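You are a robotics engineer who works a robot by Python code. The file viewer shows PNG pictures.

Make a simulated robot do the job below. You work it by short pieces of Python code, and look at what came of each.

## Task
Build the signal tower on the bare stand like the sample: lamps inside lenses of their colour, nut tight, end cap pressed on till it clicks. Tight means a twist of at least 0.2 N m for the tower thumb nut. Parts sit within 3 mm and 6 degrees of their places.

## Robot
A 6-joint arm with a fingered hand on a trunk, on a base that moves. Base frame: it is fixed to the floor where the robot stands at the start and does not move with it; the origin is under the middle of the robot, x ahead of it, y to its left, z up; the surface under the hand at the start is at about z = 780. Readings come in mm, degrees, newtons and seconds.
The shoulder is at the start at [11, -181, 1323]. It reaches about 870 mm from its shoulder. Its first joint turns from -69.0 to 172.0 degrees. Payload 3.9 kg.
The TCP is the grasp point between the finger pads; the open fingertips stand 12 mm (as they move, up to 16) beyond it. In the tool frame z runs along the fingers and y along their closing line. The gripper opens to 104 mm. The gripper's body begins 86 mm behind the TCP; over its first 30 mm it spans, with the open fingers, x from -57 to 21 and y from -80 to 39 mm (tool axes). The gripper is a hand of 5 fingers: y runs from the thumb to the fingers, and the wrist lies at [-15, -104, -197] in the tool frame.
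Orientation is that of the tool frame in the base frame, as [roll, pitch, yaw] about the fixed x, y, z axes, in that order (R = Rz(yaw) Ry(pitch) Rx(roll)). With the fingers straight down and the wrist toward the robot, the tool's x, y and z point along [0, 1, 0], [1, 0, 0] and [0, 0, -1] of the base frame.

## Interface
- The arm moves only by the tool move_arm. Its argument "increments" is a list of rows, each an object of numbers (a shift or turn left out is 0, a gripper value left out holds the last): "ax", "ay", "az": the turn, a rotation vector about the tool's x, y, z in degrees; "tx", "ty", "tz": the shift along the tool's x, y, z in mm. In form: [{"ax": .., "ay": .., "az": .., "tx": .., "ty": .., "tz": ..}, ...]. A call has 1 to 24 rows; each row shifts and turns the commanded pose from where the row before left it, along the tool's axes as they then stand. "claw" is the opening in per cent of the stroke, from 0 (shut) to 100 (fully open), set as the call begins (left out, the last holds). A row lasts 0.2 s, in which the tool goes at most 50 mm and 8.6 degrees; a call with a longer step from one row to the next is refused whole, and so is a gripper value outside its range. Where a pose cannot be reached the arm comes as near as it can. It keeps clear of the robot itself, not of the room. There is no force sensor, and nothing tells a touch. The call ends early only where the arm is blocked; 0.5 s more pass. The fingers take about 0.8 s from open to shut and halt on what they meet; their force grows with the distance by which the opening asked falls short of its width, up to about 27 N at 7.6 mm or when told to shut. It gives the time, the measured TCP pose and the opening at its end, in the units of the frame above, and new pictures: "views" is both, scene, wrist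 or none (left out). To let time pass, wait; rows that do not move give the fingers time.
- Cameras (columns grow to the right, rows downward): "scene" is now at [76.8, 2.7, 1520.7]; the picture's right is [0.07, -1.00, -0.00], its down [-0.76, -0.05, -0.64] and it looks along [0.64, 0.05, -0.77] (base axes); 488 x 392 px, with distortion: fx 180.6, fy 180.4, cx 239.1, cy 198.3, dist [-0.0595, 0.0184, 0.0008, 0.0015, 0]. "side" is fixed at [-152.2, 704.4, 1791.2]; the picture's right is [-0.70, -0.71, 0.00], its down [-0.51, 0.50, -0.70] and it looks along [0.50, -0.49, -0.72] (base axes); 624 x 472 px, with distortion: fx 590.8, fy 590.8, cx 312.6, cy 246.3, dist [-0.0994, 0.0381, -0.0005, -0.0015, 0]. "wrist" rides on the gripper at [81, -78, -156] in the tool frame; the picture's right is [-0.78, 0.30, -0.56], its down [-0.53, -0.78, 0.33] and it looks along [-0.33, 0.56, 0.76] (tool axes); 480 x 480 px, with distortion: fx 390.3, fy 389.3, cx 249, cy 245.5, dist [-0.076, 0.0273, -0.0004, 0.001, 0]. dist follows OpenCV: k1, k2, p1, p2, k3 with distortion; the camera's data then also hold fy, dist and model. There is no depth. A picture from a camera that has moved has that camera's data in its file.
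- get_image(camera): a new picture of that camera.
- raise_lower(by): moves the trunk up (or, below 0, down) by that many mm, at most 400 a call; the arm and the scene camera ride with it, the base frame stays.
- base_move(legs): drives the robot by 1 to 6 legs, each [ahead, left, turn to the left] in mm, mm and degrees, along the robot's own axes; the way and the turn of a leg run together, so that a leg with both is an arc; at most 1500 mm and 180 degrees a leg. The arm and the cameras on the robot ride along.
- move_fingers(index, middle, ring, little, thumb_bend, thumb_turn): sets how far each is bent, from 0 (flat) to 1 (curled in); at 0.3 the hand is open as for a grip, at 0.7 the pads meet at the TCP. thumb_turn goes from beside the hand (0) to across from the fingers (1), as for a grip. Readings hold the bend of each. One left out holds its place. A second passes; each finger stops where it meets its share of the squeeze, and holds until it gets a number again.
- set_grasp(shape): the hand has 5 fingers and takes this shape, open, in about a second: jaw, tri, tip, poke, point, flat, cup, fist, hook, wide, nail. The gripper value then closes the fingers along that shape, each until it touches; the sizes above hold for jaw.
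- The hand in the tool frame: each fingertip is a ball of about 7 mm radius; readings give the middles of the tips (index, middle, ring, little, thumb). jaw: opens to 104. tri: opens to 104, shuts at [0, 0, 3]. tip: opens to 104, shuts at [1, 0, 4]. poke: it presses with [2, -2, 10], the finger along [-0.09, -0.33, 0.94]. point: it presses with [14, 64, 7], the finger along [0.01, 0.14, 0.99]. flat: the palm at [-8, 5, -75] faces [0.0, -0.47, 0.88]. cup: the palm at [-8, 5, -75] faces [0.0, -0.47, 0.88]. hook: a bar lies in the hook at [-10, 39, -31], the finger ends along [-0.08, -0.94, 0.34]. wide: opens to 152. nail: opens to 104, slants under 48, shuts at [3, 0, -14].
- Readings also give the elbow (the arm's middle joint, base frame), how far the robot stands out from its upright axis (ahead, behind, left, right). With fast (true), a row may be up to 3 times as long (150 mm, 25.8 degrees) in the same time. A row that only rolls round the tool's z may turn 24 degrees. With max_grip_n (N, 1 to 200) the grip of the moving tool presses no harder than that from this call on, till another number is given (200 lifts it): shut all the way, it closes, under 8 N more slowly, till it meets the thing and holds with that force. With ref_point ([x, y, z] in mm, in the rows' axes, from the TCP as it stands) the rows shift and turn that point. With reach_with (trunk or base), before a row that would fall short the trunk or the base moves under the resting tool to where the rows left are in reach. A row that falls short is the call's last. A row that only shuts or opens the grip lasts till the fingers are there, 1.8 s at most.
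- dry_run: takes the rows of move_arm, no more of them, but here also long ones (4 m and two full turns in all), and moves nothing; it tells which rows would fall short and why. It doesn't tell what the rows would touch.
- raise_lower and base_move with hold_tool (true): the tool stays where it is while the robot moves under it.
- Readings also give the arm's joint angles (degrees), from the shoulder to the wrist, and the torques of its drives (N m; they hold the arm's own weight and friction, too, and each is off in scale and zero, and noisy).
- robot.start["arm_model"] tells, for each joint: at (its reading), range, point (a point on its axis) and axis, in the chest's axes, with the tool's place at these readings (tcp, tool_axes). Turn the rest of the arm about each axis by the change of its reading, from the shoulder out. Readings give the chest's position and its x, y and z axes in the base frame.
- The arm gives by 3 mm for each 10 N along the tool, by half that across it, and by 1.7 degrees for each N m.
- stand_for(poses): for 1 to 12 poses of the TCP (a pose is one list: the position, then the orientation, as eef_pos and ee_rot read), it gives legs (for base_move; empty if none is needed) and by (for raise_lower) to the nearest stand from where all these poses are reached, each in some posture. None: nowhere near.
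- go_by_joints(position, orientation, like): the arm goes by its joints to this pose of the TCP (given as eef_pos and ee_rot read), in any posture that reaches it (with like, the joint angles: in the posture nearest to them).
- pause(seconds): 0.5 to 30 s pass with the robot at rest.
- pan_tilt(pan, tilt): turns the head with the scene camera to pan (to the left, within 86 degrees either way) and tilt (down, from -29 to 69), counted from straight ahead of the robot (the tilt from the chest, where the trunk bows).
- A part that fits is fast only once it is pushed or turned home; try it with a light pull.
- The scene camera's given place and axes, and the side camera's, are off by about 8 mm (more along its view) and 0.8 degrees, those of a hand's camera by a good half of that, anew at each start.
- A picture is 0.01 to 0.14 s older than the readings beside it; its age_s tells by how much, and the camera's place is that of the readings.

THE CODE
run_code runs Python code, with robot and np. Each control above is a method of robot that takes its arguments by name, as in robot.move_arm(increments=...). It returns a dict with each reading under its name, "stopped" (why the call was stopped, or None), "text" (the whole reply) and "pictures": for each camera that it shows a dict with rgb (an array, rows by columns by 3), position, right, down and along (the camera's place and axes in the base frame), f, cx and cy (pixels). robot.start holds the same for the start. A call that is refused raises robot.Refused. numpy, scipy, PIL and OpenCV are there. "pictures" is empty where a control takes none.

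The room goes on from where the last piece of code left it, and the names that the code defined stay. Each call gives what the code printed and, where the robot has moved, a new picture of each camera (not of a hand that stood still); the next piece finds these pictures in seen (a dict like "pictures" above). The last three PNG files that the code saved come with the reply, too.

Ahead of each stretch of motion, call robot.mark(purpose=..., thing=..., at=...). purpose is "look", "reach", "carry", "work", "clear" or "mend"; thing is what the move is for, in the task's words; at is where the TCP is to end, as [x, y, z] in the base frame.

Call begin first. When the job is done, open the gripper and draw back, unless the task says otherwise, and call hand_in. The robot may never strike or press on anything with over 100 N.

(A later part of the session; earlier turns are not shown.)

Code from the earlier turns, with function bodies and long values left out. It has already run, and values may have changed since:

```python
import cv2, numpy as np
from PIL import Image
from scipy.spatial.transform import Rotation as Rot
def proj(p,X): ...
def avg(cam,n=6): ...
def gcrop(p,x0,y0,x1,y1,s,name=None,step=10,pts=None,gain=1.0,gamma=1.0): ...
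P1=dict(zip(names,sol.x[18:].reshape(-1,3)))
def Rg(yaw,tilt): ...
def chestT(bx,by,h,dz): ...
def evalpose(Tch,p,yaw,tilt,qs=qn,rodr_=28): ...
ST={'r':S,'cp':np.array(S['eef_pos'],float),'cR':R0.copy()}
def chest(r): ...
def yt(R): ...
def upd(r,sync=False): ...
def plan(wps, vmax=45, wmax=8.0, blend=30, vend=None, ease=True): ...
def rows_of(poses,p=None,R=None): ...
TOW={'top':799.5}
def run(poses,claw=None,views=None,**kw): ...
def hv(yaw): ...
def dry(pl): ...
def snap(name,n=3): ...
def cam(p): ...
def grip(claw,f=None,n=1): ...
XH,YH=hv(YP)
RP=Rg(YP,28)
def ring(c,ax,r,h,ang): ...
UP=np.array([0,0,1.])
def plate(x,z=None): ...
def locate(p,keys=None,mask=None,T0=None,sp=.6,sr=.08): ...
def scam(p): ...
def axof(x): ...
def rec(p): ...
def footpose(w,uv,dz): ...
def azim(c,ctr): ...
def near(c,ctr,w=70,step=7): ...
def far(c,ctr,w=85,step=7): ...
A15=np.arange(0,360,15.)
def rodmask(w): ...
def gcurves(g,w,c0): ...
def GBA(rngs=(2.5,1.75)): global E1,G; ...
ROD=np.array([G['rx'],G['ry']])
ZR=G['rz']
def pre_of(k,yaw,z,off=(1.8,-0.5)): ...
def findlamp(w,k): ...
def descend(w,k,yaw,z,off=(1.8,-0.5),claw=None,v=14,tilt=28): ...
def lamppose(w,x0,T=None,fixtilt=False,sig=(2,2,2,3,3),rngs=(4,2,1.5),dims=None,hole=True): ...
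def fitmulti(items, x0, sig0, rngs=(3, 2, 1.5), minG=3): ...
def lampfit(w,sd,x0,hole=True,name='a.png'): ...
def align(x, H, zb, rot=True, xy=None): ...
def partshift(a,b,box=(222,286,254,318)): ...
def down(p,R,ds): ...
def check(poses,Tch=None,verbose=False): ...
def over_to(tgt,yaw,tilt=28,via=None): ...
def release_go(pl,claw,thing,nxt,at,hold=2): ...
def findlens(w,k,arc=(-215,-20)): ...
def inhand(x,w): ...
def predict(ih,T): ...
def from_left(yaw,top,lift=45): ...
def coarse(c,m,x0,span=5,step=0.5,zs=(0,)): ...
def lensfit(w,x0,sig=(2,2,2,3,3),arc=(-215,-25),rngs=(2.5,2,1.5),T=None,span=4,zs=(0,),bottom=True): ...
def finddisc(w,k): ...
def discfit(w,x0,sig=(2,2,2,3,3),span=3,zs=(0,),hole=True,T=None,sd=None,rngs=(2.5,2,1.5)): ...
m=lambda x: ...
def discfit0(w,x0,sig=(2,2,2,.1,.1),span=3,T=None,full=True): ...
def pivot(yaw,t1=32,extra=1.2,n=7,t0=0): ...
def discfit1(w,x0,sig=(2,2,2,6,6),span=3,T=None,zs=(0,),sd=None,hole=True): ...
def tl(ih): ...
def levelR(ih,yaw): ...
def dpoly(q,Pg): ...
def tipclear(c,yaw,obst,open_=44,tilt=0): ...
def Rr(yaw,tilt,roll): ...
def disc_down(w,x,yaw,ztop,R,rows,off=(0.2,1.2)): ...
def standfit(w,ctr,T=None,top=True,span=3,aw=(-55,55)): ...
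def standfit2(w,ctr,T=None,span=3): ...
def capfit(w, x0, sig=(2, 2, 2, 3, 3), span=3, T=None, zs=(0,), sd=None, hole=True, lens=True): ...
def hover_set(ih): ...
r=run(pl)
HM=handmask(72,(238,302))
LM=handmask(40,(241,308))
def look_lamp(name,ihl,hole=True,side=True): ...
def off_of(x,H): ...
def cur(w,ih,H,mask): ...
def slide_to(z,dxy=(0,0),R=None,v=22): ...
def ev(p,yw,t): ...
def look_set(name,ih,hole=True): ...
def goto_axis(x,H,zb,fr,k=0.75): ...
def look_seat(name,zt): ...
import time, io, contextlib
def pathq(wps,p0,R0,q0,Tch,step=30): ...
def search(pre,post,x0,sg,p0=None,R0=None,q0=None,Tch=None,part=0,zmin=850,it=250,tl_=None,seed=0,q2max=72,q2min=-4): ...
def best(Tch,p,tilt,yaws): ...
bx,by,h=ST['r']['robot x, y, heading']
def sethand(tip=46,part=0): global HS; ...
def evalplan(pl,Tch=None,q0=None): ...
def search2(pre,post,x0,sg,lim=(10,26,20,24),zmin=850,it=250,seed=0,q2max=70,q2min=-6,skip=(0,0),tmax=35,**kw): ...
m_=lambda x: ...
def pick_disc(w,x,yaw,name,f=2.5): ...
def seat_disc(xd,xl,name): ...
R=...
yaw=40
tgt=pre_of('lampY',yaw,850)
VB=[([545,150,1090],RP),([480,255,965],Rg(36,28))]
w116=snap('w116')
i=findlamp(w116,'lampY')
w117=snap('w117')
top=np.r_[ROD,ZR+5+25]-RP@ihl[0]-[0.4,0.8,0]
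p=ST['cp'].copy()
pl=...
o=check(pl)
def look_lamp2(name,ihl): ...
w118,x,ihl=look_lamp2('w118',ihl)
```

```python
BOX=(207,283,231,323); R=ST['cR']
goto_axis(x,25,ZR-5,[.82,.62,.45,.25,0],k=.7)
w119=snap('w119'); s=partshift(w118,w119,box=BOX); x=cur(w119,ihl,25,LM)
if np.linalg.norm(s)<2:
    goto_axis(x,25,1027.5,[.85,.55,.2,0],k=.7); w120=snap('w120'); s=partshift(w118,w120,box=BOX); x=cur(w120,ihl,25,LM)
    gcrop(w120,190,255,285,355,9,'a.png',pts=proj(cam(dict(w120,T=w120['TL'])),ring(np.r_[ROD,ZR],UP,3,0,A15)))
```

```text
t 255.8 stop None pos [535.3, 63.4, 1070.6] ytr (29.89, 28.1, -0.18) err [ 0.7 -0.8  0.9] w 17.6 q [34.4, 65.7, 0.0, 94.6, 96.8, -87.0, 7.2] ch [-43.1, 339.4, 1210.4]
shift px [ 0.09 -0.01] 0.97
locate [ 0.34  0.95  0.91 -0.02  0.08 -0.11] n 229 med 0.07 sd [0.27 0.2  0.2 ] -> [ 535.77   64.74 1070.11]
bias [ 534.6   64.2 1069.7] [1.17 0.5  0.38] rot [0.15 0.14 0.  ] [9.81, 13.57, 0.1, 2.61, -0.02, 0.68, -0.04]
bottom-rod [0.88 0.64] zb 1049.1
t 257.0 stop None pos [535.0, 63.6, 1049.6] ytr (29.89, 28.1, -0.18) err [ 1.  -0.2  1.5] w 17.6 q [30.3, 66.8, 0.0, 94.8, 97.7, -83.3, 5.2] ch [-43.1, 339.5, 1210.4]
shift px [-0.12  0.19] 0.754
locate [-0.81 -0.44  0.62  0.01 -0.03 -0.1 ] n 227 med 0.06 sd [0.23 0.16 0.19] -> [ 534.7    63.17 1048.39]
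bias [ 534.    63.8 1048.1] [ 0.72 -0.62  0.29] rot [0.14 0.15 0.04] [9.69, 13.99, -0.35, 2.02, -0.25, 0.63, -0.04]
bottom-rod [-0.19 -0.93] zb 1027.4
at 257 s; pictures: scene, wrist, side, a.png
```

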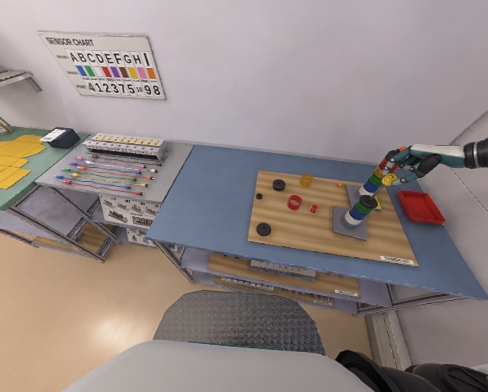

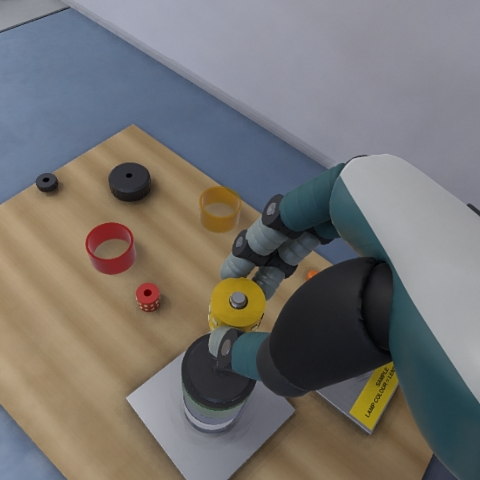

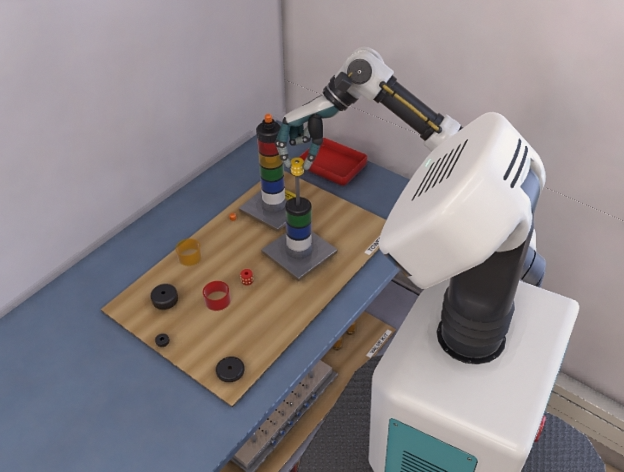

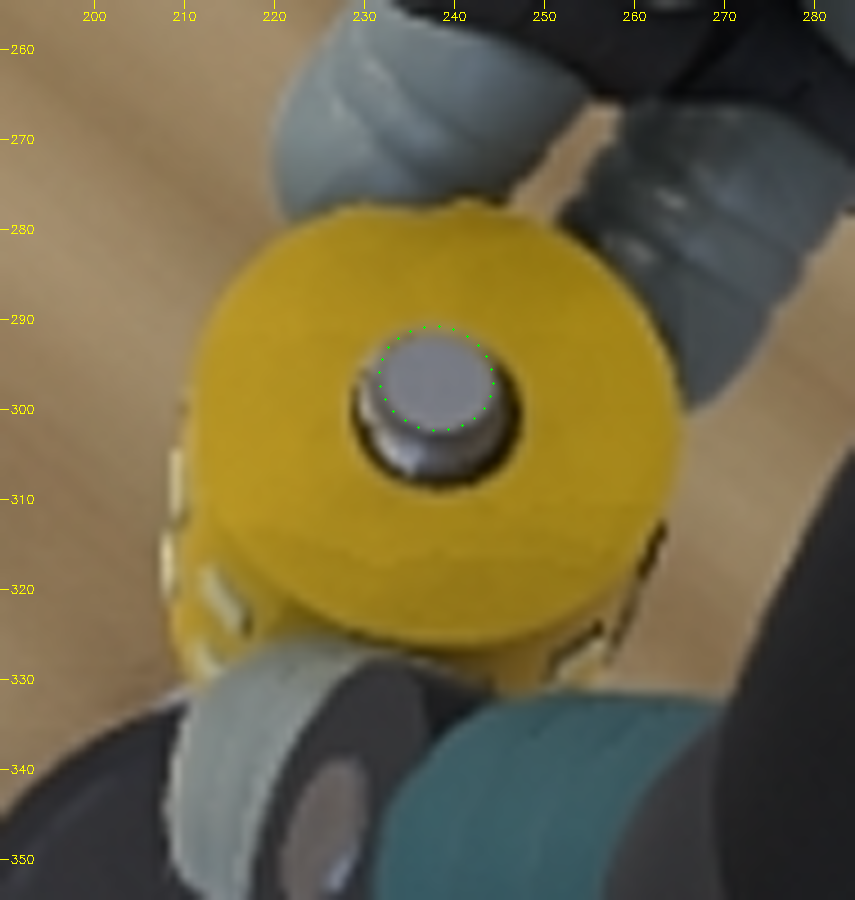

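```python
p=ST['cp']+[0.15,0.65,0]; run(down(p,R,[0.7,2,3.5,5,7]))
w121=snap('w121'); s=partshift(w120,w121,box=(207,283,227,323)); x=cur(w121,ihl,25,LM)
gcrop(w121,190,255,285,355,9,'a.png')
if x[2]-25<1021.6 and np.linalg.norm(s)<1.3:
    d=off_of(x,25); slide_to(940.2+25-4.0-0.6,-0.5*d)
    w122=snap('w122'); x=cur(w122,ihl,25,LM)
    if abs(x[2]-25-940.2)<2.5:
        robot.mark(purpose='clear',thing='yellow lamp',at=[float(v) for v in ST['cp']]); grip(63)
        w123=snap('w123'); sd=avg('side',6); u=proj(scam(sd),np.r_[ROD,942])[0].astype(int)
        Image.fromarray(np.hstack([gcrop(w123,180,255,300,375,6,gamma=.7),gcrop(sd,u[0]-22,u[1]-20,u[0]+23,u[1]+25,16,gamma=.7)])).save('b.png')
```

```text
t 258.4 stop None pos [534.5, 63.7, 1041.3] ytr (29.85, 28.1, -0.09) err [ 0.4 -0.7  0.2] w 17.7 q [29.4, 66.6, 0.0, 94.9, 97.4, -82.5, 4.8] ch [-43.1, 339.4, 1210.4]
shift px [0.03 0.  ] 0.838
locate [-0.01  0.22  0.36  0.04  0.02 -0.08] n 226 med 0.06 sd [0.2  0.15 0.19] -> [ 535.1    64.27 1041.52]
bias [ 534.1   64.4 1041.1] [ 0.98 -0.17  0.42] rot [ 0.14  0.08 -0.  ] [9.82, 13.98, -0.18, 2.34, -0.27, 0.6, -0.02]
bottom-rod [0.24 0.17] zb 1020.5
rows 6 ikerr 0.0 margin/rod/tower/sample/armz [  35.   16.   12.   56. 1019.] q2 63.0 67.0 dqmax 3.0 qend [ 20.  63.   0.  92.  95. -75.  -3.]
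t 260.0 stop None pos [533.8, 63.5, 962.1] ytr (29.85, 28.1, -0.09) err [-0.2 -0.9  1.5] w 19.0 q [20.1, 63.7, 0.0, 93.3, 95.3, -75.0, -1.6] ch [-43.1, 339.4, 1210.4]
locate [-0.11  0.77 -0.04 -0.03  0.07 -0.11] n 222 med 0.08 sd [0.14 0.09 0.15] -> [534.49  64.18 962.07]
bias [534.   64.4 960.6] [ 0.48 -0.17  1.47] rot [ 0.17  0.11 -0.01] [9.58, 14.5, -0.62, 2.74, -0.16, 0.6, -0.05]
bottom-rod [-0.38  0.09] zb 941.1
t 261.6 stop None pos [533.8, 63.5, 962.3] ytr (29.85, 28.1, -0.09) err [-0.2 -0.9  1.7] w 66.1 q [20.1, 63.7, 0.0, 93.3, 95.3, -75.0, -1.6] ch [-43.2, 339.5, 1210.4]
[0.45, 0.45, 0.96, 0.97, 0.44, 0.99] [[9.4, 39.1, 3.9], [-7.9, 39.9, 3.5], [-25.4, -6.2, -56.1], [-36.8, -9.2, -61.7], [-0.2, -42.2, 2.9]]
at 262 s; pictures: scene, wrist, side, a.png, b.png
```

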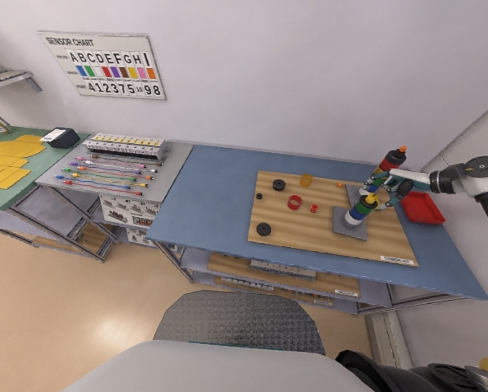

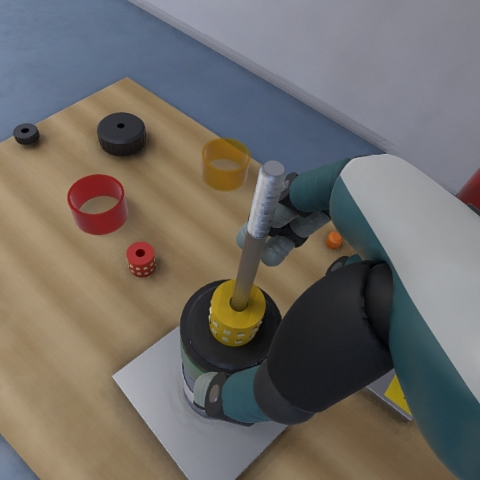

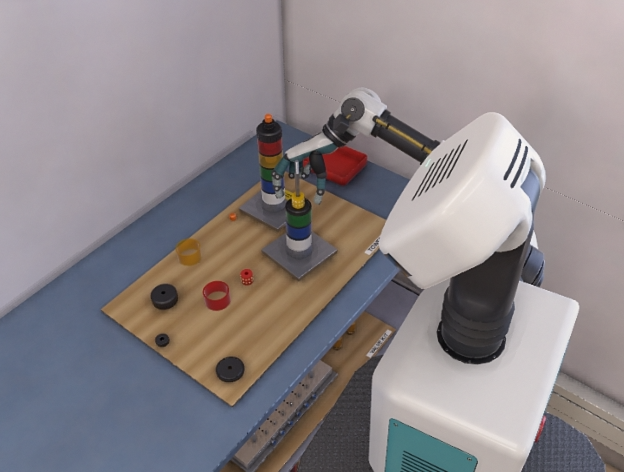

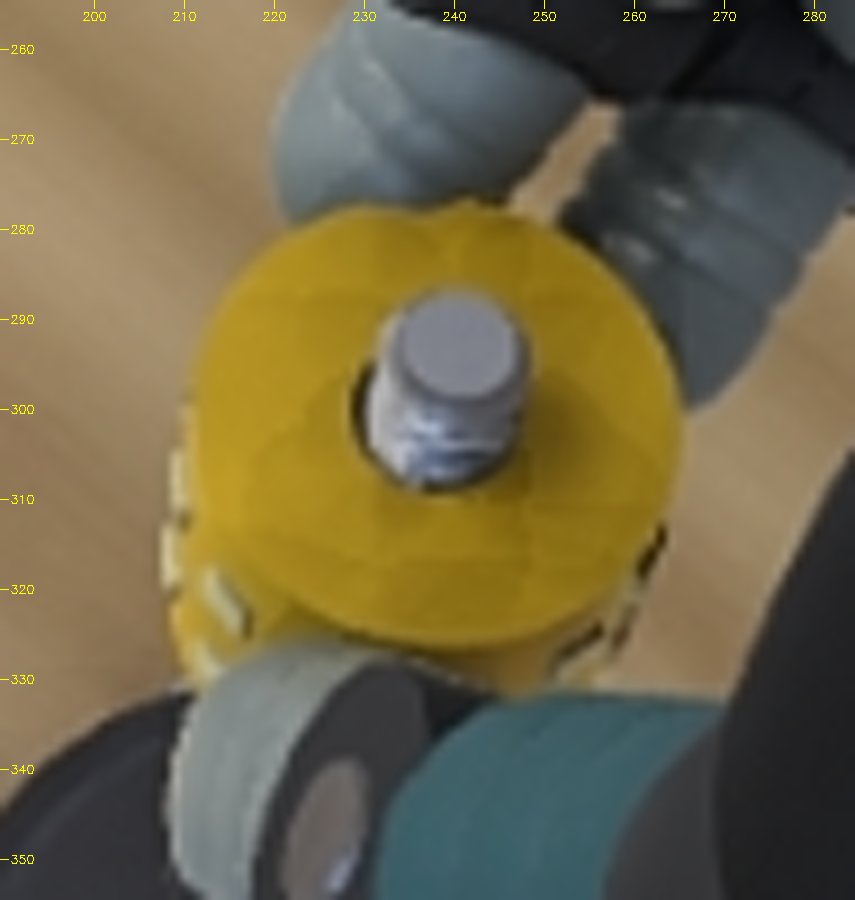

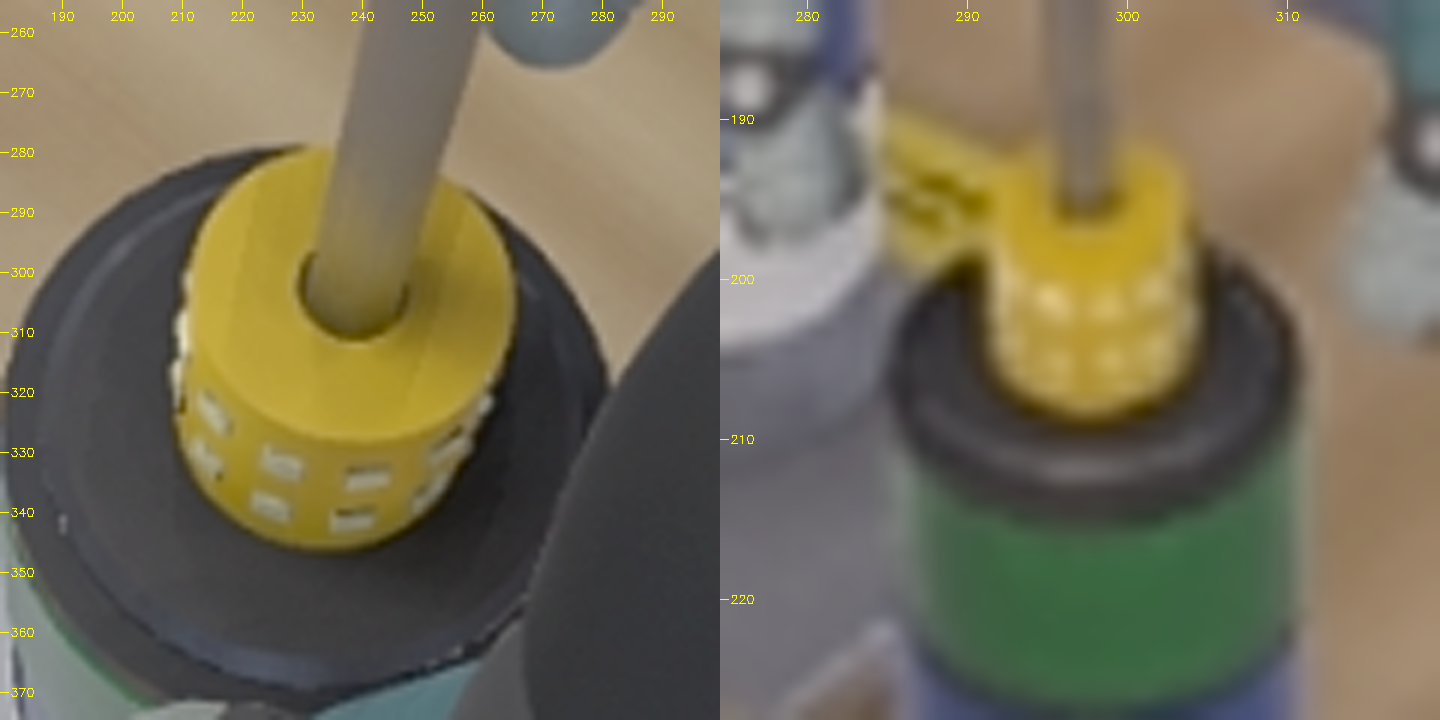

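```python
TOW['top']=965.3; Tch=chest(ST['r'])
for yw in range(45,136,15): print(yw,'d4',ev(np.r_[P1['d4'][:2],800],yw,0),'nut',ev(np.r_[P1['nut'][:2],800],yw,0))
def drypose(wps):
    return robot.dry_run(increments=rows_of(wps))['text'].split('\n')[0][:230]
for yw in (60,75,90,105):
    base_=[(np.r_[ROD,1085],RP),(np.array([545,160,1090.]),Rg(35,20)),(np.array([480,280,930.]),Rg(50,5))]
    print(yw,drypose(base_+[(np.r_[P1['d4'][:2],845],Rg(yw,0)),(np.r_[P1['d4'][:2],800],Rg(yw,0))]))
    print('   nut',drypose(base_+[(np.r_[P1['nut'][:2],845],Rg(yw,0)),(np.r_[P1['nut'][:2],800],Rg(yw,0))]))
```

```text
45 d4 ([5.0, -25.0, 0.0, 117.0, -4.0, -87.0, -38.0], [-2.0, 206.0, 361.0, 53.0]) nut ([30.0, -16.0, 0.0, 82.0, 1.0, -76.0, -27.0], [7.0, 191.0, 302.0, 79.0])
60 d4 ([8.0, -19.0, 0.0, 116.0, 8.0, -95.0, -46.0], [4.0, 179.0, 332.0, 41.0]) nut ([34.0, -13.0, 0.0, 79.0, 13.0, -82.0, -40.0], [10.0, 177.0, 280.0, 84.0])
75 d4 ([12.0, -14.0, 0.0, 113.0, 18.0, -102.0, -54.0], [9.0, 157.0, 307.0, 37.0]) nut ([38.0, -10.0, 0.0, 73.0, 22.0, -87.0, -53.0], [13.0, 171.0, 263.0, 96.0])
90 d4 ([16.0, -11.0, 0.0, 109.0, 26.0, -109.0, -63.0], [6.0, 144.0, 287.0, 38.0]) nut ([43.0, -8.0, 0.0, 65.0, 29.0, -92.0, -66.0], [15.0, 175.0, 253.0, 115.0])
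105 d4 ([20.0, -9.0, 0.0, 104.0, 31.0, -115.0, -73.0], [-0.0, 140.0, 274.0, 45.0]) nut ([50.0, -7.0, 0.0, 53.0, 32.0, -96.0, -81.0], [16.0, 188.0, 253.0, 143.0])
120 d4 ([24.0, -9.0, 0.0, 98.0, 33.0, -122.0, -84.0], [-7.0, 146.0, 271.0, 54.0]) nut ([61.0, -7.0, 0.0, 34.0, 33.0, -97.0, -97.0], [14.0, 207.0, 261.0, 148.0])
135 d4 ([28.0, -11.0, 0.0, 91.0, 31.0, -129.0, -97.0], [-14.0, 162.0, 276.0, 66.0]) nut None
60 would fall short: row 4, 5 (row 4: the arm would meet the robot's body; short by 58.0 mm and 4.0 degrees; another posture of the arm reaches the last pose; with reach_with the robot looks for a place from which the rows are in rea
   nut every row is in reach
75 would fall short: row 4, 5 (row 4: the arm would meet the robot's body; short by 37.0 mm and 6.0 degrees; another posture of the arm reaches the last pose; with reach_with the robot looks for a place from which the rows are in rea
   nut every row is in reach
90 would fall short: row 4, 5 (row 4: the arm would meet the robot's body; short by 17.0 mm and 4.0 degrees; another posture of the arm reaches the last pose; with reach_with the robot looks for a place from which the rows are in rea
   nut every row is in reach
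105 would fall short: row 4, 5 (row 4: joint 5 at its end (1 is at the shoulder); short by 55.0 mm and 20.0 degrees; another posture of the arm reaches the last pose; with reach_with the robot looks for a place from which the rows are
   nut every row is in reach
at 262 s; pictures: scene, wrist, side
```

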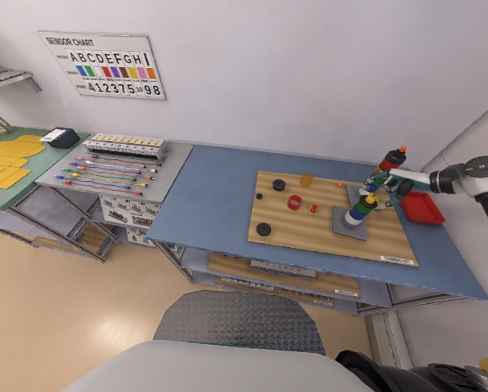

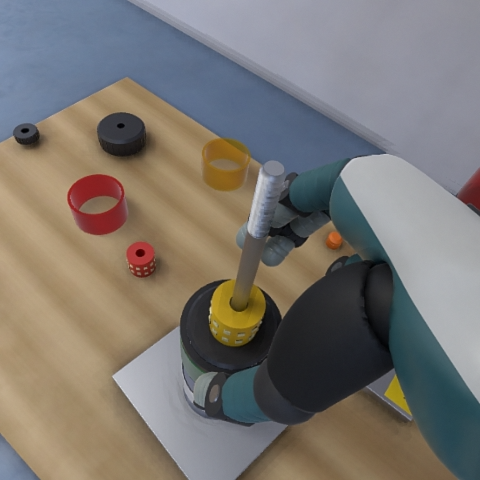

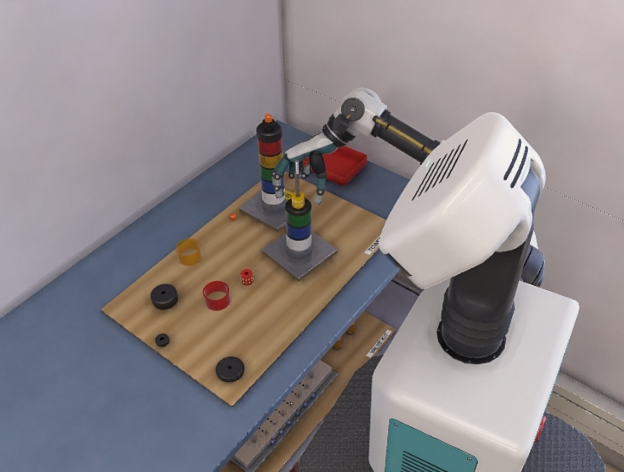

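```python
def best(Tch,p,tilt,yaws,q2=(-7,74),mar=8):
    o=[]
    for yw in yaws:
        e=evalpose(Tch,np.array(p,float),yw,tilt,rodr_=20 if np.linalg.norm(np.array(p[:2])-ROD)>5 else 4)
        if e is not None and e[1]>=mar and e[0][1]>q2[0] and e[0][1]<q2[1] and e[2]>(12 if np.linalg.norm(np.array(p[:2])-ROD)>5 else 0) and e[3]>12 and e[4]>10: o.append(yw)
    return o
t0=time.time()
for (da,dl,dh,dz) in ((0,0,0,-30),(0,0,6,-110),(0,0,6,-60),(0,50,0,-110),(0,60,0,-60),(0,100,-6,-110),(0,-40,12,-110)):
    hr=np.radians(h); T_=chestT(bx-dl*np.sin(hr)+da*np.cos(hr),by+dl*np.cos(hr)+da*np.sin(hr),h+dh,dz); Y=range(-75,121,15); print('==',dl,dh,dz)
    print('  ',[(k,t,best(T_,np.r_[P1[k][:2],z],t,Y)) for k,z,t in (('d4',800,0),('lensY',829,0),('lensY',811,28),('lampR',808,28),('lensR',811,28),('top',808,28),('nut',800,0),('cap',798,0))])
    print('   rod28',best(T_,np.r_[ROD,960],28,Y),best(T_,np.r_[ROD,1105],28,Y),'rod0',best(T_,np.r_[ROD,1045],0,range(-120,121,15)))
print(time.time()-t0)
```

```text
== 0 0 -30
   [('d4', 0, []), ('lensY', 0, []), ('lensY', 28, [-30, -15]), ('lampR', 28, [-75, -60, -45, -30, -15]), ('lensR', 28, [-30, -15, 0, 15]), ('top', 28, [-15, 0, 15]), ('nut', 0, [90]), ('cap', 0, [])]
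   rod28 [-75, -60, -45, -30, -15, 0, 15, 30, 45, 60] [-45, 15, 30, 45] rod0 [-30, -15, 0, 15, 30, 45, 60, 75]
== 0 6 -110
   [('d4', 0, [75, 90]), ('lensY', 0, [-45, -30, -15, 0, 15, 30, 45]), ('lensY', 28, [-75, -60, -45, -30, -15, 0, 15]), ('lampR', 28, [-75, -60, -45, -30, -15]), ('lensR', 28, [-45, -30, -15, 0, 15, 60, 75]), ('top', 28, [-30, -15, 0, 15, 30]), ('nut', 0, [60, 75, 90, 105, 120]), ('cap', 0, [-15])]
   rod28 [-75, -60, 45, 60] [45] rod0 [-15, 75]
== 0 6 -60
   [('d4', 0, [75, 90, 105]), ('lensY', 0, [-30, -15, 0, 15, 30]), ('lensY', 28, [-60, -45, -30, -15, 0]), ('lampR', 28, [-75, -60, -45, -30, -15]), ('lensR', 28, [-45, -30, -15, 0, 15, 60]), ('top', 28, [-30, -15, 0, 15, 30]), ('nut', 0, [60, 75, 90, 105]), ('cap', 0, [])]
   rod28 [-75, -60, 45, 60] [45] rod0 [-15, 75, 90]
== 50 0 -110
   [('d4', 0, [60, 75, 90]), ('lensY', 0, [-15, 0, 15]), ('lensY', 28, [-75, -60, -45, -30, -15, 0]), ('lampR', 28, [-75, -60, -45, -30, -15]), ('lensR', 28, [-45, -30, -15, 0, 15, 60]), ('top', 28, [-30, -15, 0, 15, 30]), ('nut', 0, [60, 75, 90, 105]), ('cap', 0, [])]
   rod28 [-75, -60, -45, 15, 30, 45] [15, 30] rod0 [-15, 0, 15, 30, 45, 60]
== 60 0 -60
   [('d4', 0, [60, 75, 90, 105]), ('lensY', 0, []), ('lensY', 28, [-45, -30, -15]), ('lampR', 28, [-75, -60, -45, -30, -15, 0]), ('lensR', 28, [-60, -45, -30, -15, 0, 15]), ('top', 28, [-45, -30, -15, 0, 15]), ('nut', 0, [45, 60, 75, 90]), ('cap', 0, [])]
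   rod28 [-75, -60, -45, -30, -15, 0, 15, 30, 45] [-60, 15, 30] rod0 [-30, -15, 0, 15, 30, 45, 60, 75]
== 100 -6 -110
   [('d4', 0, [60, 75]), ('lensY', 0, []), ('lensY', 28, [-45, -30]), ('lampR', 28, [-75, -60, -45, -30, -15, 0]), ('lensR', 28, [-60, -45, -30, -15, 0, 15]), ('top', 28, [-30, -15, 0, 15]), ('nut', 0, [60, 75, 90]), ('cap', 0, [])]
   rod28 [-75, -60, -45, -30, -15, 0, 15, 30] [-60, -45, -30, -15, 0, 15] rod0 [-30, -15, 0, 15, 30, 45]
== -40 12 -110
   [('d4', 0, [75, 90]), ('lensY', 0, [-45, -30, -15, 0, 15, 30, 45, 60]), ('lensY', 28, [-75, -60, -45, -30, -15, 0, 15, 30]), ('lampR', 28, [-75, -60, -45, -30, -15]), ('lensR', 28, [-45, -30, -15, 0, 15, 60, 75, 90]), ('top', 28, [-30, -15, 0, 15, 30, 45]), ('nut', 0, [60, 75, 90, 105, 120]), ('cap', 0, [-45, -30, -15])]
   rod28 [60] [] rod0 []
6.8597798347473145
at 262 s; pictures: none, as the robot has not moved
```

```python
p=ST['cp'].copy()
wp=[(p+[0,0,30]-5*XH,RP,25),(np.r_[ROD,1082]-8*XH,RP),([545,150,1090],Rg(33,24)),([462,280,915],Rg(58,3))]
pl=plan(wp); o=check(pl); dry(pl); assert o[:,1].min()>8 and o[:,2].min()>12
robot.mark(purpose='reach',thing='black disc',at=[403.0,379.7,800.5])
run(pl)
b0=np.array(ST['r']['robot x, y, heading']); r=robot.base_move(legs=[[0,55,0]]); print(r['text'][:600])
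b1=np.array(r['robot x, y, heading']); Rz=Rot.from_euler('z',b1[2]-b0[2],degrees=True).as_matrix()
ST['cp']=Rz@(ST['cp']-np.r_[b0[:2],0])+np.r_[b1[:2],0]; ST['cR']=Rz@ST['cR']; upd(r); print(b0,b1,yt(ST['cR']))
w124=snap('w124'); locate(w124,mask=HM,sp=1.5,sr=.2); gcrop(w124,0,0,480,480,2,'a.png',pts=np.vstack([w124['li']['pts'],proj(cam(w124),ring(P1['d4'],UP,28,-3,A15))]),step=50)
```

```text
rows 12 ikerr 0.0 margin/rod/tower/sample/armz [  8.  18.   9.  54. 850.] q2 13.0 66.0 dqmax 9.0 qend [  22.   13.    0.  122.   41. -107.  -19.]
Traceback (most recent call last):
  File "code140", line 3, in <module>
    pl=plan(wp); o=check(pl); dry(pl); assert o[:,1].min()>8 and o[:,2].min()>12
                                              ^^^^^^^^^^^^^^^^^^^^^^^^^^^^^^^^^^
AssertionError
at 262 s; pictures: scene, wrist, side
```

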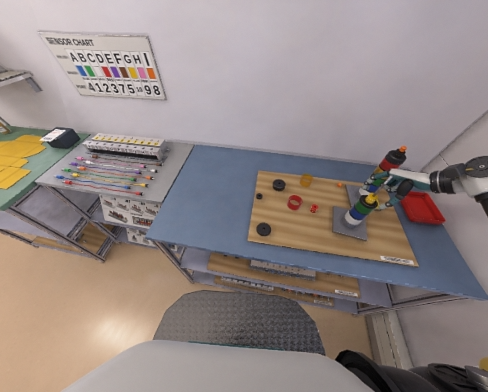

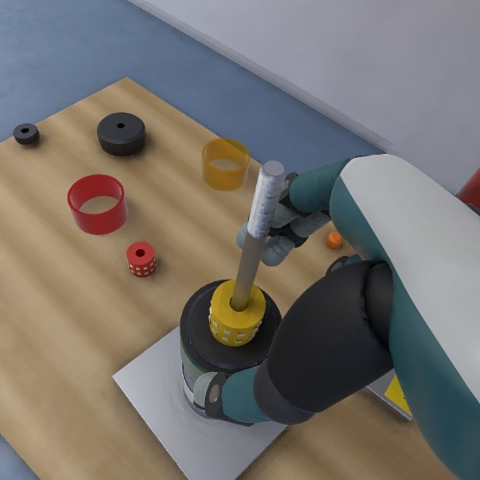

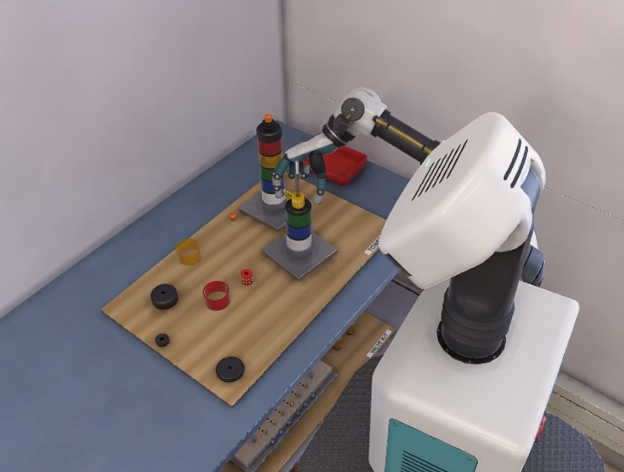

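```python
wp=[(p+[0,0,30]-5*XH,RP,25),(np.r_[ROD,1082]-8*XH,RP),([545,150,1090],Rg(33,26)),([450,290,865],Rg(60,3))]
pl=plan(wp); o=check(pl); dry(pl); assert o[:,1].min()>8 and o[:,2].min()>12
robot.mark(purpose='reach',thing='black disc',at=[403.0,379.7,800.5])
run(pl)
b0=np.array(ST['r']['robot x, y, heading']); r=robot.base_move(legs=[[0,55,0]]); print(r['text'][:600])
b1=np.array(r['robot x, y, heading']); Rz=Rot.from_euler('z',b1[2]-b0[2],degrees=True).as_matrix()
ST['cp']=Rz@(ST['cp']-np.r_[b0[:2],0])+np.r_[b1[:2],0]; ST['cR']=Rz@ST['cR']; upd(r); print(b0,b1,yt(ST['cR']))
w124=snap('w124'); locate(w124,mask=HM,sp=1.5,sr=.2); gcrop(w124,0,0,480,480,2,'a.png',pts=np.vstack([w124['li']['pts'],proj(cam(w124),ring(P1['d4'],UP,28,-3,A15))]),step=50)
```

```text
rows 13 ikerr 0.0 margin/rod/tower/sample/armz [ 13.  18.   9.  54. 831.] q2 9.0 66.0 dqmax 9.0 qend [  16.    9.    0.  120.   37. -102.  -26.]
t 264.7 stop None pos [449.1, 287.8, 865.0] ytr (59.7, 3.2, 0.0) err [-0.9 -2.2  0. ] w 65.8 q [16.3, 9.2, 0.0, 119.9, 37.0, -102.4, -25.7] ch [-42.5, 341.0, 1210.1]
time_s: 266.2
eef_pos: [435.8, 343.8, 867.5]
ee_rot: [-179.8, -2.9, 150.1]
grip_width: 65.8
shape: tri
bend: [0.45, 0.45, 0.95, 0.96, 0.44, 0.99]
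fingertips: [[9.4, 39.1, 3.9], [-7.9, 39.9, 3.5], [-25.4, -6.2, -56.1], [-37.4, -8.3, -61.7], [-0.2, -42.2, 2.9]]
joint angles: [16.7, 8.8, 0.0, 119.8, 36.7, -103.0, -26.2]
joint torques: [9.72, 2.56, -0.15, 5.41, -0.17, 0.63, 0.05]
elbow: [140.9, 206.2, 898.5]
trunk travel left (down, up): [-315.0, 142.0]
robot x, y, heading: [-43.9, 401.7, 14.8]
stands out: [514.0, 288.0, 284.0, 319.0]
chest position: [-58.3, 396.2, 1211.6]
chest axes: [[0.9658, 0.
t 266.2 stop None pos [435.8, 343.8, 867.5] ytr (60.11, 2.9, -0.2) err [ 0.3 -1.9  2.5] w 65.8 q [16.7, 8.8, 0.0, 119.8, 36.7, -103.0, -26.2] ch [-58.3, 396.2, 1211.6]
[-29.5 345.2  14.9] [-43.9 401.7  14.8] (59.9, 3.0, 0.0)
locate [-0.28 -0.49  0.17  0.01  0.04  0.02] n 9 med 0.16 sd [1.11 0.59 1.13] -> [435.57 343.33 867.03]
at 266 s; pictures: scene, wrist, side, a.png
```

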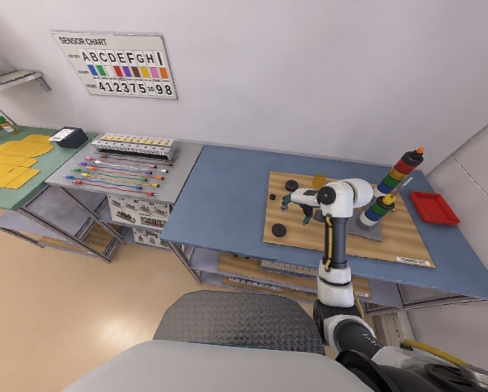

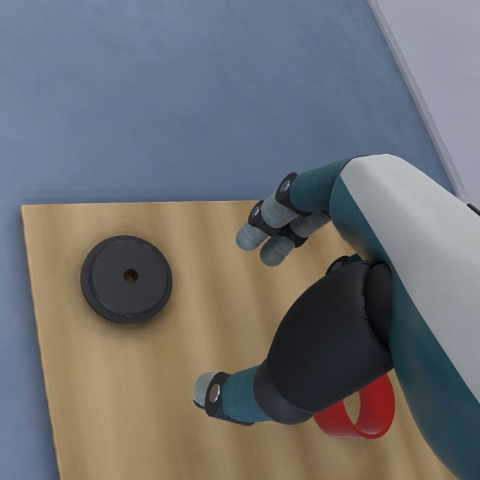

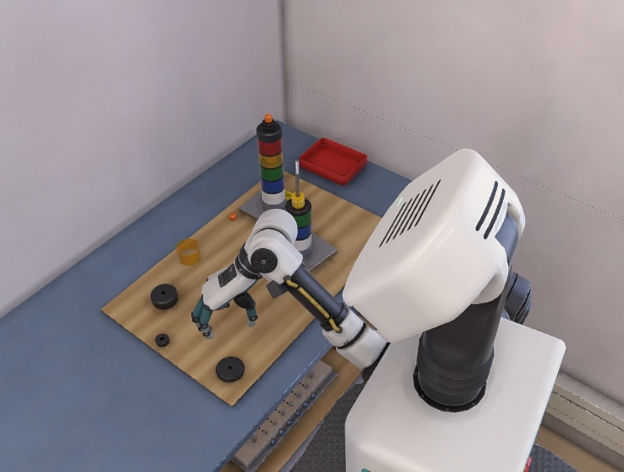

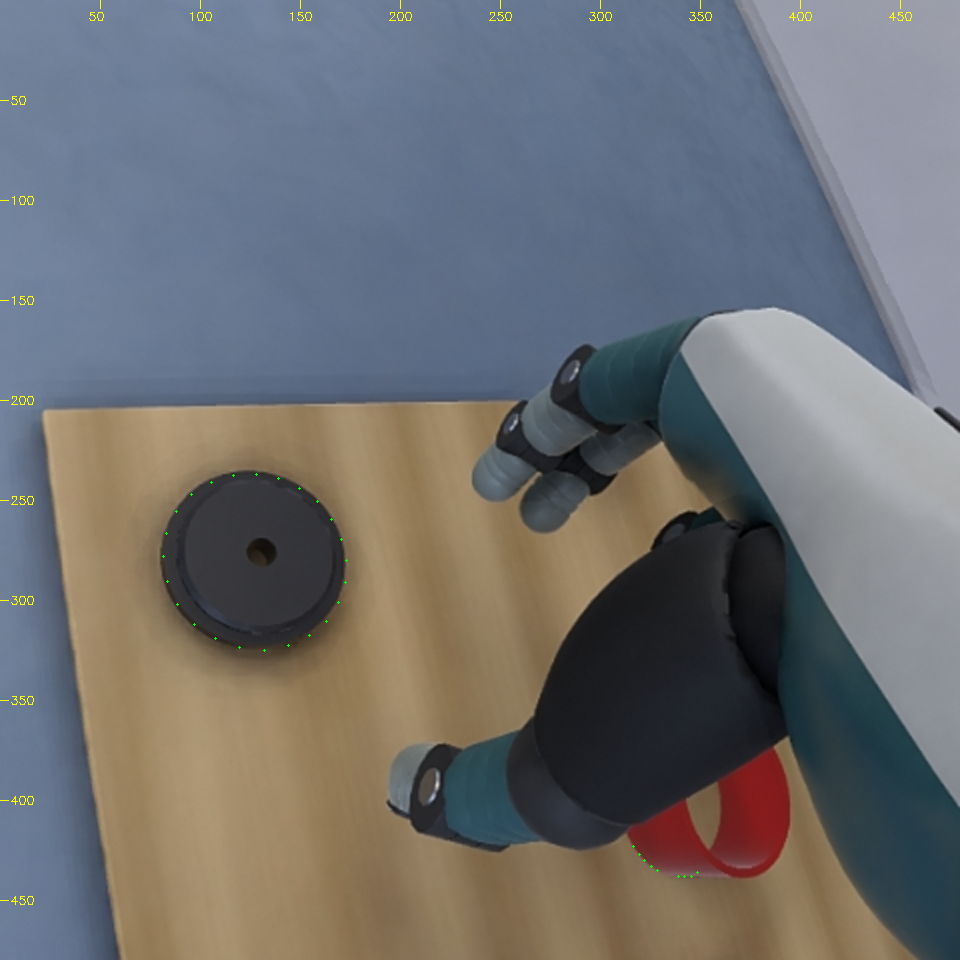

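```python
ST['cp']=(ST['cp']+w124['T'][:3,3])/2
yaw=72; xh,yh=hv(yaw); tgt=np.r_[P1['d4'][:2]+[0,1],815]-0.2*xh-0.4*yh
pl=plan([(tgt+[6,-6,20],Rg(yaw,0)),(tgt,Rg(yaw,0),15)],vmax=30,blend=12); check(pl); dry(pl+[(tgt-[0,0,16],Rg(yaw,0))])
run(pl); w125=snap('w125'); x=discfit0(w125,np.r_[P1['d4'],0,0],sig=(2,2,2,1,1),span=4); Image.fromarray(w125['im']).save('a.png')
Tch=chest(ST['r'])
for yw in range(-45,46,15): print(yw,'Y0',ev(np.r_[P1['lensY'][:2],829],yw,0),'Y28',ev(np.r_[P1['lensY'][:2],811],yw,28))
for yw in range(10,41,5): print(yw,'rod',ev(np.r_[ROD,960],yw,28),ev(np.r_[ROD,1055],yw,28),ev(np.r_[ROD,1105],yw,28))
```

```text
rows 5 ikerr 0.0 margin/rod/tower/sample/armz [ 11. 150. 145. 277. 818.] q2 -1.0 9.0 dqmax 7.0 qend [  11.   -1.    0.  117.   30. -101.  -45.]
t 267.6 stop None pos [402.4, 377.0, 814.8] ytr (72.1, 0.0, -0.1) err [-0.5 -3.  -0.2] w 65.8 q [11.4, -1.4, 0.0, 117.7, 29.6, -102.2, -44.9] ch [-58.1, 394.4, 1210.5]
disc [ 4.0207e+02  3.8063e+02  7.9892e+02 -7.0000e-02  6.0000e-02] xh,y,z [  1.47   3.57 -16.69] 107 0.11 [0.15 0.11 0.3  0.21 0.29]
-45 Y0 ([62.0, 2.0, 0.0, 24.0, -33.0, -65.0, 68.0], [4.0, 166.0, 158.0, 139.0]) Y28 ([40.0, 6.0, 0.0, 57.0, -16.0, -54.0, 72.0], [29.0, 90.0, 138.0, 99.0])
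-30 Y0 ([55.0, 3.0, 0.0, 38.0, -25.0, -63.0, 49.0], [18.0, 143.0, 156.0, 149.0]) Y28 ([40.0, 10.0, 0.0, 59.0, 2.0, -52.0, 51.0], [33.0, 52.0, 129.0, 102.0])
-15 Y0 ([52.0, 6.0, 0.0, 46.0, -14.0, -61.0, 30.0], [26.0, 114.0, 159.0, 149.0]) Y28 ([43.0, 15.0, 0.0, 57.0, 20.0, -52.0, 29.0], [37.0, 23.0, 109.0, 117.0])
0 Y0 ([51.0, 8.0, 0.0, 49.0, -1.0, -61.0, 11.0], [29.0, 88.0, 150.0, 146.0]) Y28 ([50.0, 18.0, 0.0, 45.0, 37.0, -55.0, 4.0], [25.0, 14.0, 73.0, 133.0])
15 Y0 ([52.0, 11.0, 0.0, 49.0, 13.0, -61.0, -9.0], [29.0, 68.0, 123.0, 154.0]) Y28 None
30 Y0 ([56.0, 14.0, 0.0, 42.0, 25.0, -63.0, -29.0], [22.0, 58.0, 96.0, 177.0]) Y28 None
45 Y0 None Y28 None
10 rod ([2.0, 80.0, 0.0, 95.0, 101.0, -49.0, 12.0], [-0.0, -10.0, 69.0, 283.0]) None ([22.0, 84.0, 0.0, 96.0, 102.0, -67.0, 20.0], [-4.0, 36.0, 93.0, 352.0])
15 rod ([10.0, 74.0, 0.0, 92.0, 99.0, -59.0, 5.0], [6.0, -10.0, 70.0, 279.0]) ([19.0, 80.0, 0.0, 93.0, 103.0, -67.0, 11.0], [0.0, 9.0, 73.0, 322.0]) ([31.0, 76.0, 0.0, 92.0, 98.0, -78.0, 15.0], [4.0, 36.0, 91.0, 312.0])
20 rod ([16.0, 69.0, 0.0, 88.0, 98.0, -68.0, -1.0], [11.0, -10.0, 65.0, 256.0]) ([27.0, 73.0, 0.0, 89.0, 99.0, -77.0, 6.0], [7.0, 9.0, 71.0, 291.0]) ([37.0, 70.0, 0.0, 88.0, 96.0, -86.0, 10.0], [10.0, 36.0, 88.0, 291.0])
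25 rod ([22.0, 65.0, 0.0, 83.0, 96.0, -75.0, -7.0], [15.0, -10.0, 60.0, 240.0]) ([33.0, 68.0, 0.0, 85.0, 97.0, -85.0, 1.0], [12.0, 9.0, 68.0, 272.0]) ([43.0, 66.0, 0.0, 84.0, 94.0, -93.0, 5.0], [14.0, 36.0, 86.0, 279.0])
30 rod ([28.0, 61.0, 0.0, 79.0, 95.0, -83.0, -12.0], [19.0, -10.0, 56.0, 228.0]) ([39.0, 64.0, 0.0, 81.0, 95.0, -92.0, -4.0], [16.0, 9.0, 64.0, 261.0]) ([48.0, 62.0, 0.0, 80.0, 92.0, -100.0, -0.0], [15.0, 36.0, 84.0, 273.0])
35 rod ([33.0, 58.0, 0.0, 74.0, 93.0, -89.0, -17.0], [22.0, -10.0, 52.0, 221.0]) ([44.0, 60.0, 0.0, 77.0, 93.0, -98.0, -9.0], [17.0, 9.0, 62.0, 254.0]) ([53.0, 59.0, 0.0, 75.0, 90.0, -105.0, -6.0], [10.0, 36.0, 83.0, 271.0])
40 rod ([38.0, 55.0, 0.0, 70.0, 90.0, -96.0, -23.0], [19.0, -10.0, 50.0, 218.0]) ([49.0, 57.0, 0.0, 72.0, 90.0, -105.0, -14.0], [10.0, 9.0, 60.0, 252.0]) ([57.0, 56.0, 0.0, 71.0, 88.0, -111.0, -11.0], [4.0, 36.0, 83.0, 273.0])
at 268 s; pictures: scene, wrist, side, a.png
```

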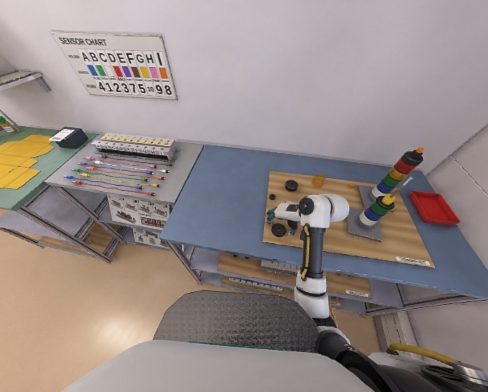

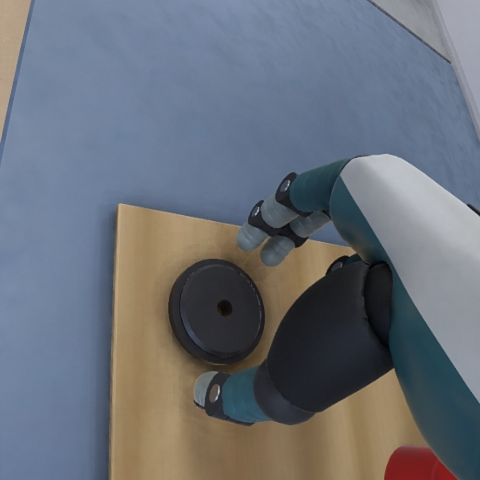

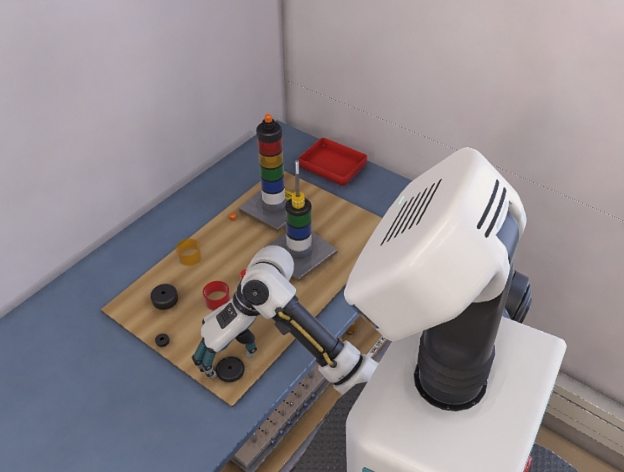

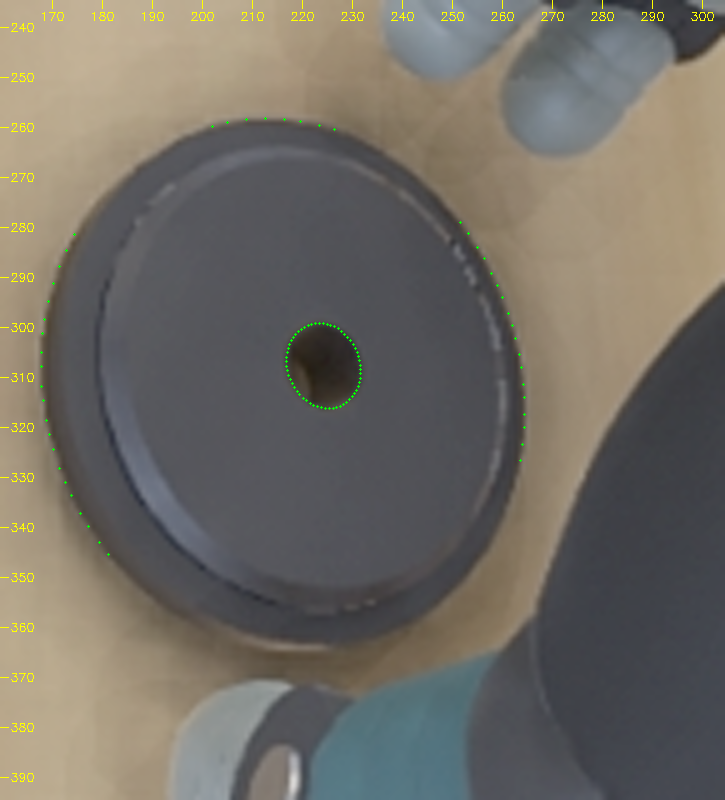

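```python
def pick_disc(w,x,yaw,name,f=2.5):
    R=Rg(yaw,0); disc_down(w,x,yaw,-1.2,R,[0.62,0.25,0.05,0],off=(0.2,0.4)); a=snap(name+'a'); x=discfit0(a,x); dz=x[2]-a['T'][2,3]; d=x[:2]-a['T'][:2,3]
    if dz<-1.45 or dz>0.2:
        disc_down(a,x,yaw,-0.8,R,[0],off=(0.2,0.4)); a=snap(name+'b'); x=discfit0(a,x); dz=x[2]-a['T'][2,3]
    print('dz',dz)
    if -1.7<dz<0.3:
        grip(0,f,n=2); b=snap(name+'c'); x=discfit0(b,x,sig=(2,2,2,2,2)); Image.fromarray(np.hstack([a['im'],b['im']])).save('a.png'); return b,x
    Image.fromarray(a['im']).save('a.png'); return a,x
w126,x=pick_disc(w125,x,yaw,'w126')
ihd=inhand(x,w126); print(tl(ihd))
sethand(33,28); yawL=12; RL=Rg(yawL,0); topL=np.r_[P1['lensY'][:2],820.35+8+11]-RL@ihd[0]; p=ST['cp'].copy(); R=ST['cR']
sv=ST['cp'].copy(); pl=[(p+[0,0,4],R),(p+[0,0,12],R)]; ST['cp']=pl[-1][0]
pl+=plan([(p+[18,-12,48],Rg(68,0),22),([540,300,848],Rg(48,0)),(topL+[-8,3,5],Rg(yawL+1,0)),(topL,RL,10)],vmax=38,wmax=7,blend=18); ST['cp']=sv
check(pl,verbose=True); dry(pl)
```

```text
t 268.8 stop None pos [401.7, 379.1, 799.9] ytr (72.1, 0.0, -0.1) err [-0.9 -4.3  0.4] w 65.3 q [10.5, -2.1, 0.0, 115.7, 28.6, -99.9, -46.7] ch [-58.2, 394.4, 1210.5]
[[9.4, 39.1, 3.9], [-7.9, 39.9, 3.5], [-25.4, -6.2, -56.1], [-37.4, -8.3, -61.7], [-0.2, -42.2, 2.9]] [7.74, -0.37, -0.28, 5.75, -0.17, 0.5, -0.05]
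disc [ 4.0233e+02  3.8052e+02  7.9857e+02 -7.0000e-02  3.0000e-02] xh,y,z [ 0.12  0.94 -1.8 ] 104 0.1 [0.11 0.08 0.19 0.09 0.1 ]
t 269.4 stop None pos [402.1, 381.3, 800.2] ytr (72.2, -0.2, 0.1) err [-0.8 -2.6  1.7] w 65.3 q [10.4, -2.1, 0.0, 115.6, 28.7, -99.6, -46.7] ch [-58.6, 394.4, 1210.5]
[[9.4, 39.1, 3.9], [-9.3, 39.7, 3.8], [-25.4, -6.2, -56.1], [-37.4, -8.3, -61.7], [-0.2, -42.2, 2.9]] [8.04, 1.02, -0.35, 5.19, -0.17, 0.43, -0.03]
disc [ 4.0248e+02  3.8119e+02  7.9887e+02 -7.0000e-02  1.0000e-02] xh,y,z [ 0.12  0.21 -1.3 ] 105 0.1 [0.11 0.08 0.19 0.09 0.1 ]
dz -1.30158420494422
t 270.6 stop None pos [402.5, 381.4, 800.2] ytr (72.2, -0.2, -0.0) err [-0.4 -2.5  1.7] w 52.2 q [10.5, -2.1, 0.0, 115.5, 28.7, -99.7, -46.7] ch [-58.3, 394.6, 1210.5]
[0.52, 0.53, 0.95, 0.96, 0.47, 1.0] [[9.0, 30.8, 4.3], [-8.4, 29.2, 4.3], [-25.4, -6.2, -56.1], [-37.4, -8.3, -61.7], [0.0, -38.2, 2.8]]
disc [ 4.0184e+02  3.7860e+02  7.9915e+02  2.3000e-01 -2.1000e-01] xh,y,z [ 0.28 -2.7  -1.01] 103 0.12 [0.15 0.09 0.26 0.22 0.31]
(array([ 0.28, -2.7 ,  1.01]), array([-0.43, -0.16]))
[403. 384. 803.] (72.0, 0.0, 0.0) [  11.   -2.    0.  115.   29. -100.  -46.] [  0.  15. 188. 165. 313. 816.]
[403. 384. 811.] (72.0, 0.0, 0.0) [  11.   -2.    0.  116.   29. -101.  -46.] [  0.  14. 188. 166. 313. 817.]
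[409. 380. 823.] (70.58, 0.0, 0.0) [  13.   -1.    0.  117.   30. -102.  -43.] [  0.  13. 182. 163. 308. 819.]
[419. 373. 840.] (68.44, 0.0, 0.0) [  15.    1.    0.  118.   31. -103.  -39.] [  0.  12. 174. 159. 299. 823.]
[440. 360. 847.] (64.72, 0.0, 0.0) [  17.    4.    0.  116.   32. -101.  -35.] [  0.  14. 156. 146. 280. 828.]
[471. 342. 847.] (59.62, 0.0, 0.0) [ 19.   8.   0. 112.  34. -97. -32.] [  0.  18. 132. 123. 254. 835.]
[501. 323. 848.] (54.52, 0.0, 0.0) [ 22.  11.   0. 107.  34. -93. -29.] [  0.  22. 108. 103. 228. 843.]
[532. 305. 848.] (49.36, 0.0, 0.0) [ 25.  14.   0. 101.  33. -90. -26.] [  0.  25.  87.  85. 203. 853.]
[563. 294. 848.] (42.97, 0.0, 0.0) [ 29.  14.   0.  95.  30. -86. -23.] [  0.  29.  76.  76. 184. 862.]
[593. 286. 847.] (36.44, 0.0, 0.0) [ 32.  13.   0.  88.  26. -83. -20.] [  0.  32.  72.  74. 170. 872.]
[622. 277. 847.] (29.9, 0.0, 0.0) [ 36.  12.   0.  81.  22. -79. -16.] [  0.  35.  72.  74. 157. 885.]
[652. 269. 846.] (23.37, 0.0, 0.0) [ 41.  12.   0.  72.  18. -74. -12.] [  0.  35.  77.  78. 146. 900.]
[681. 261. 846.] (16.91, 0.0, 0.0) [ 47.  11.   0.  62.  13. -69.  -8.] [  0.  34.  87.  87. 136. 921.]
[699. 256. 844.] (13.15, 0.0, 0.0) [ 51.  11.   0.  54.  11. -65.  -5.] [  0.  34.  94.  92. 131. 938.]
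[707. 253. 840.] (12.0, 0.0, 0.0) [ 53.  11.   0.  49.  10. -62.  -5.] [  0.  34.  97.  93. 127. 947.]
rows 15 ikerr 0.0 margin/rod/tower/sample/armz [ 12.  72.  74. 127. 816.] q2 -2.0 14.0 dqmax 10.0 qend [ 53.  11.   0.  49.  10. -62.  -5.]
at 271 s; pictures: scene, wrist, side, a.png
```

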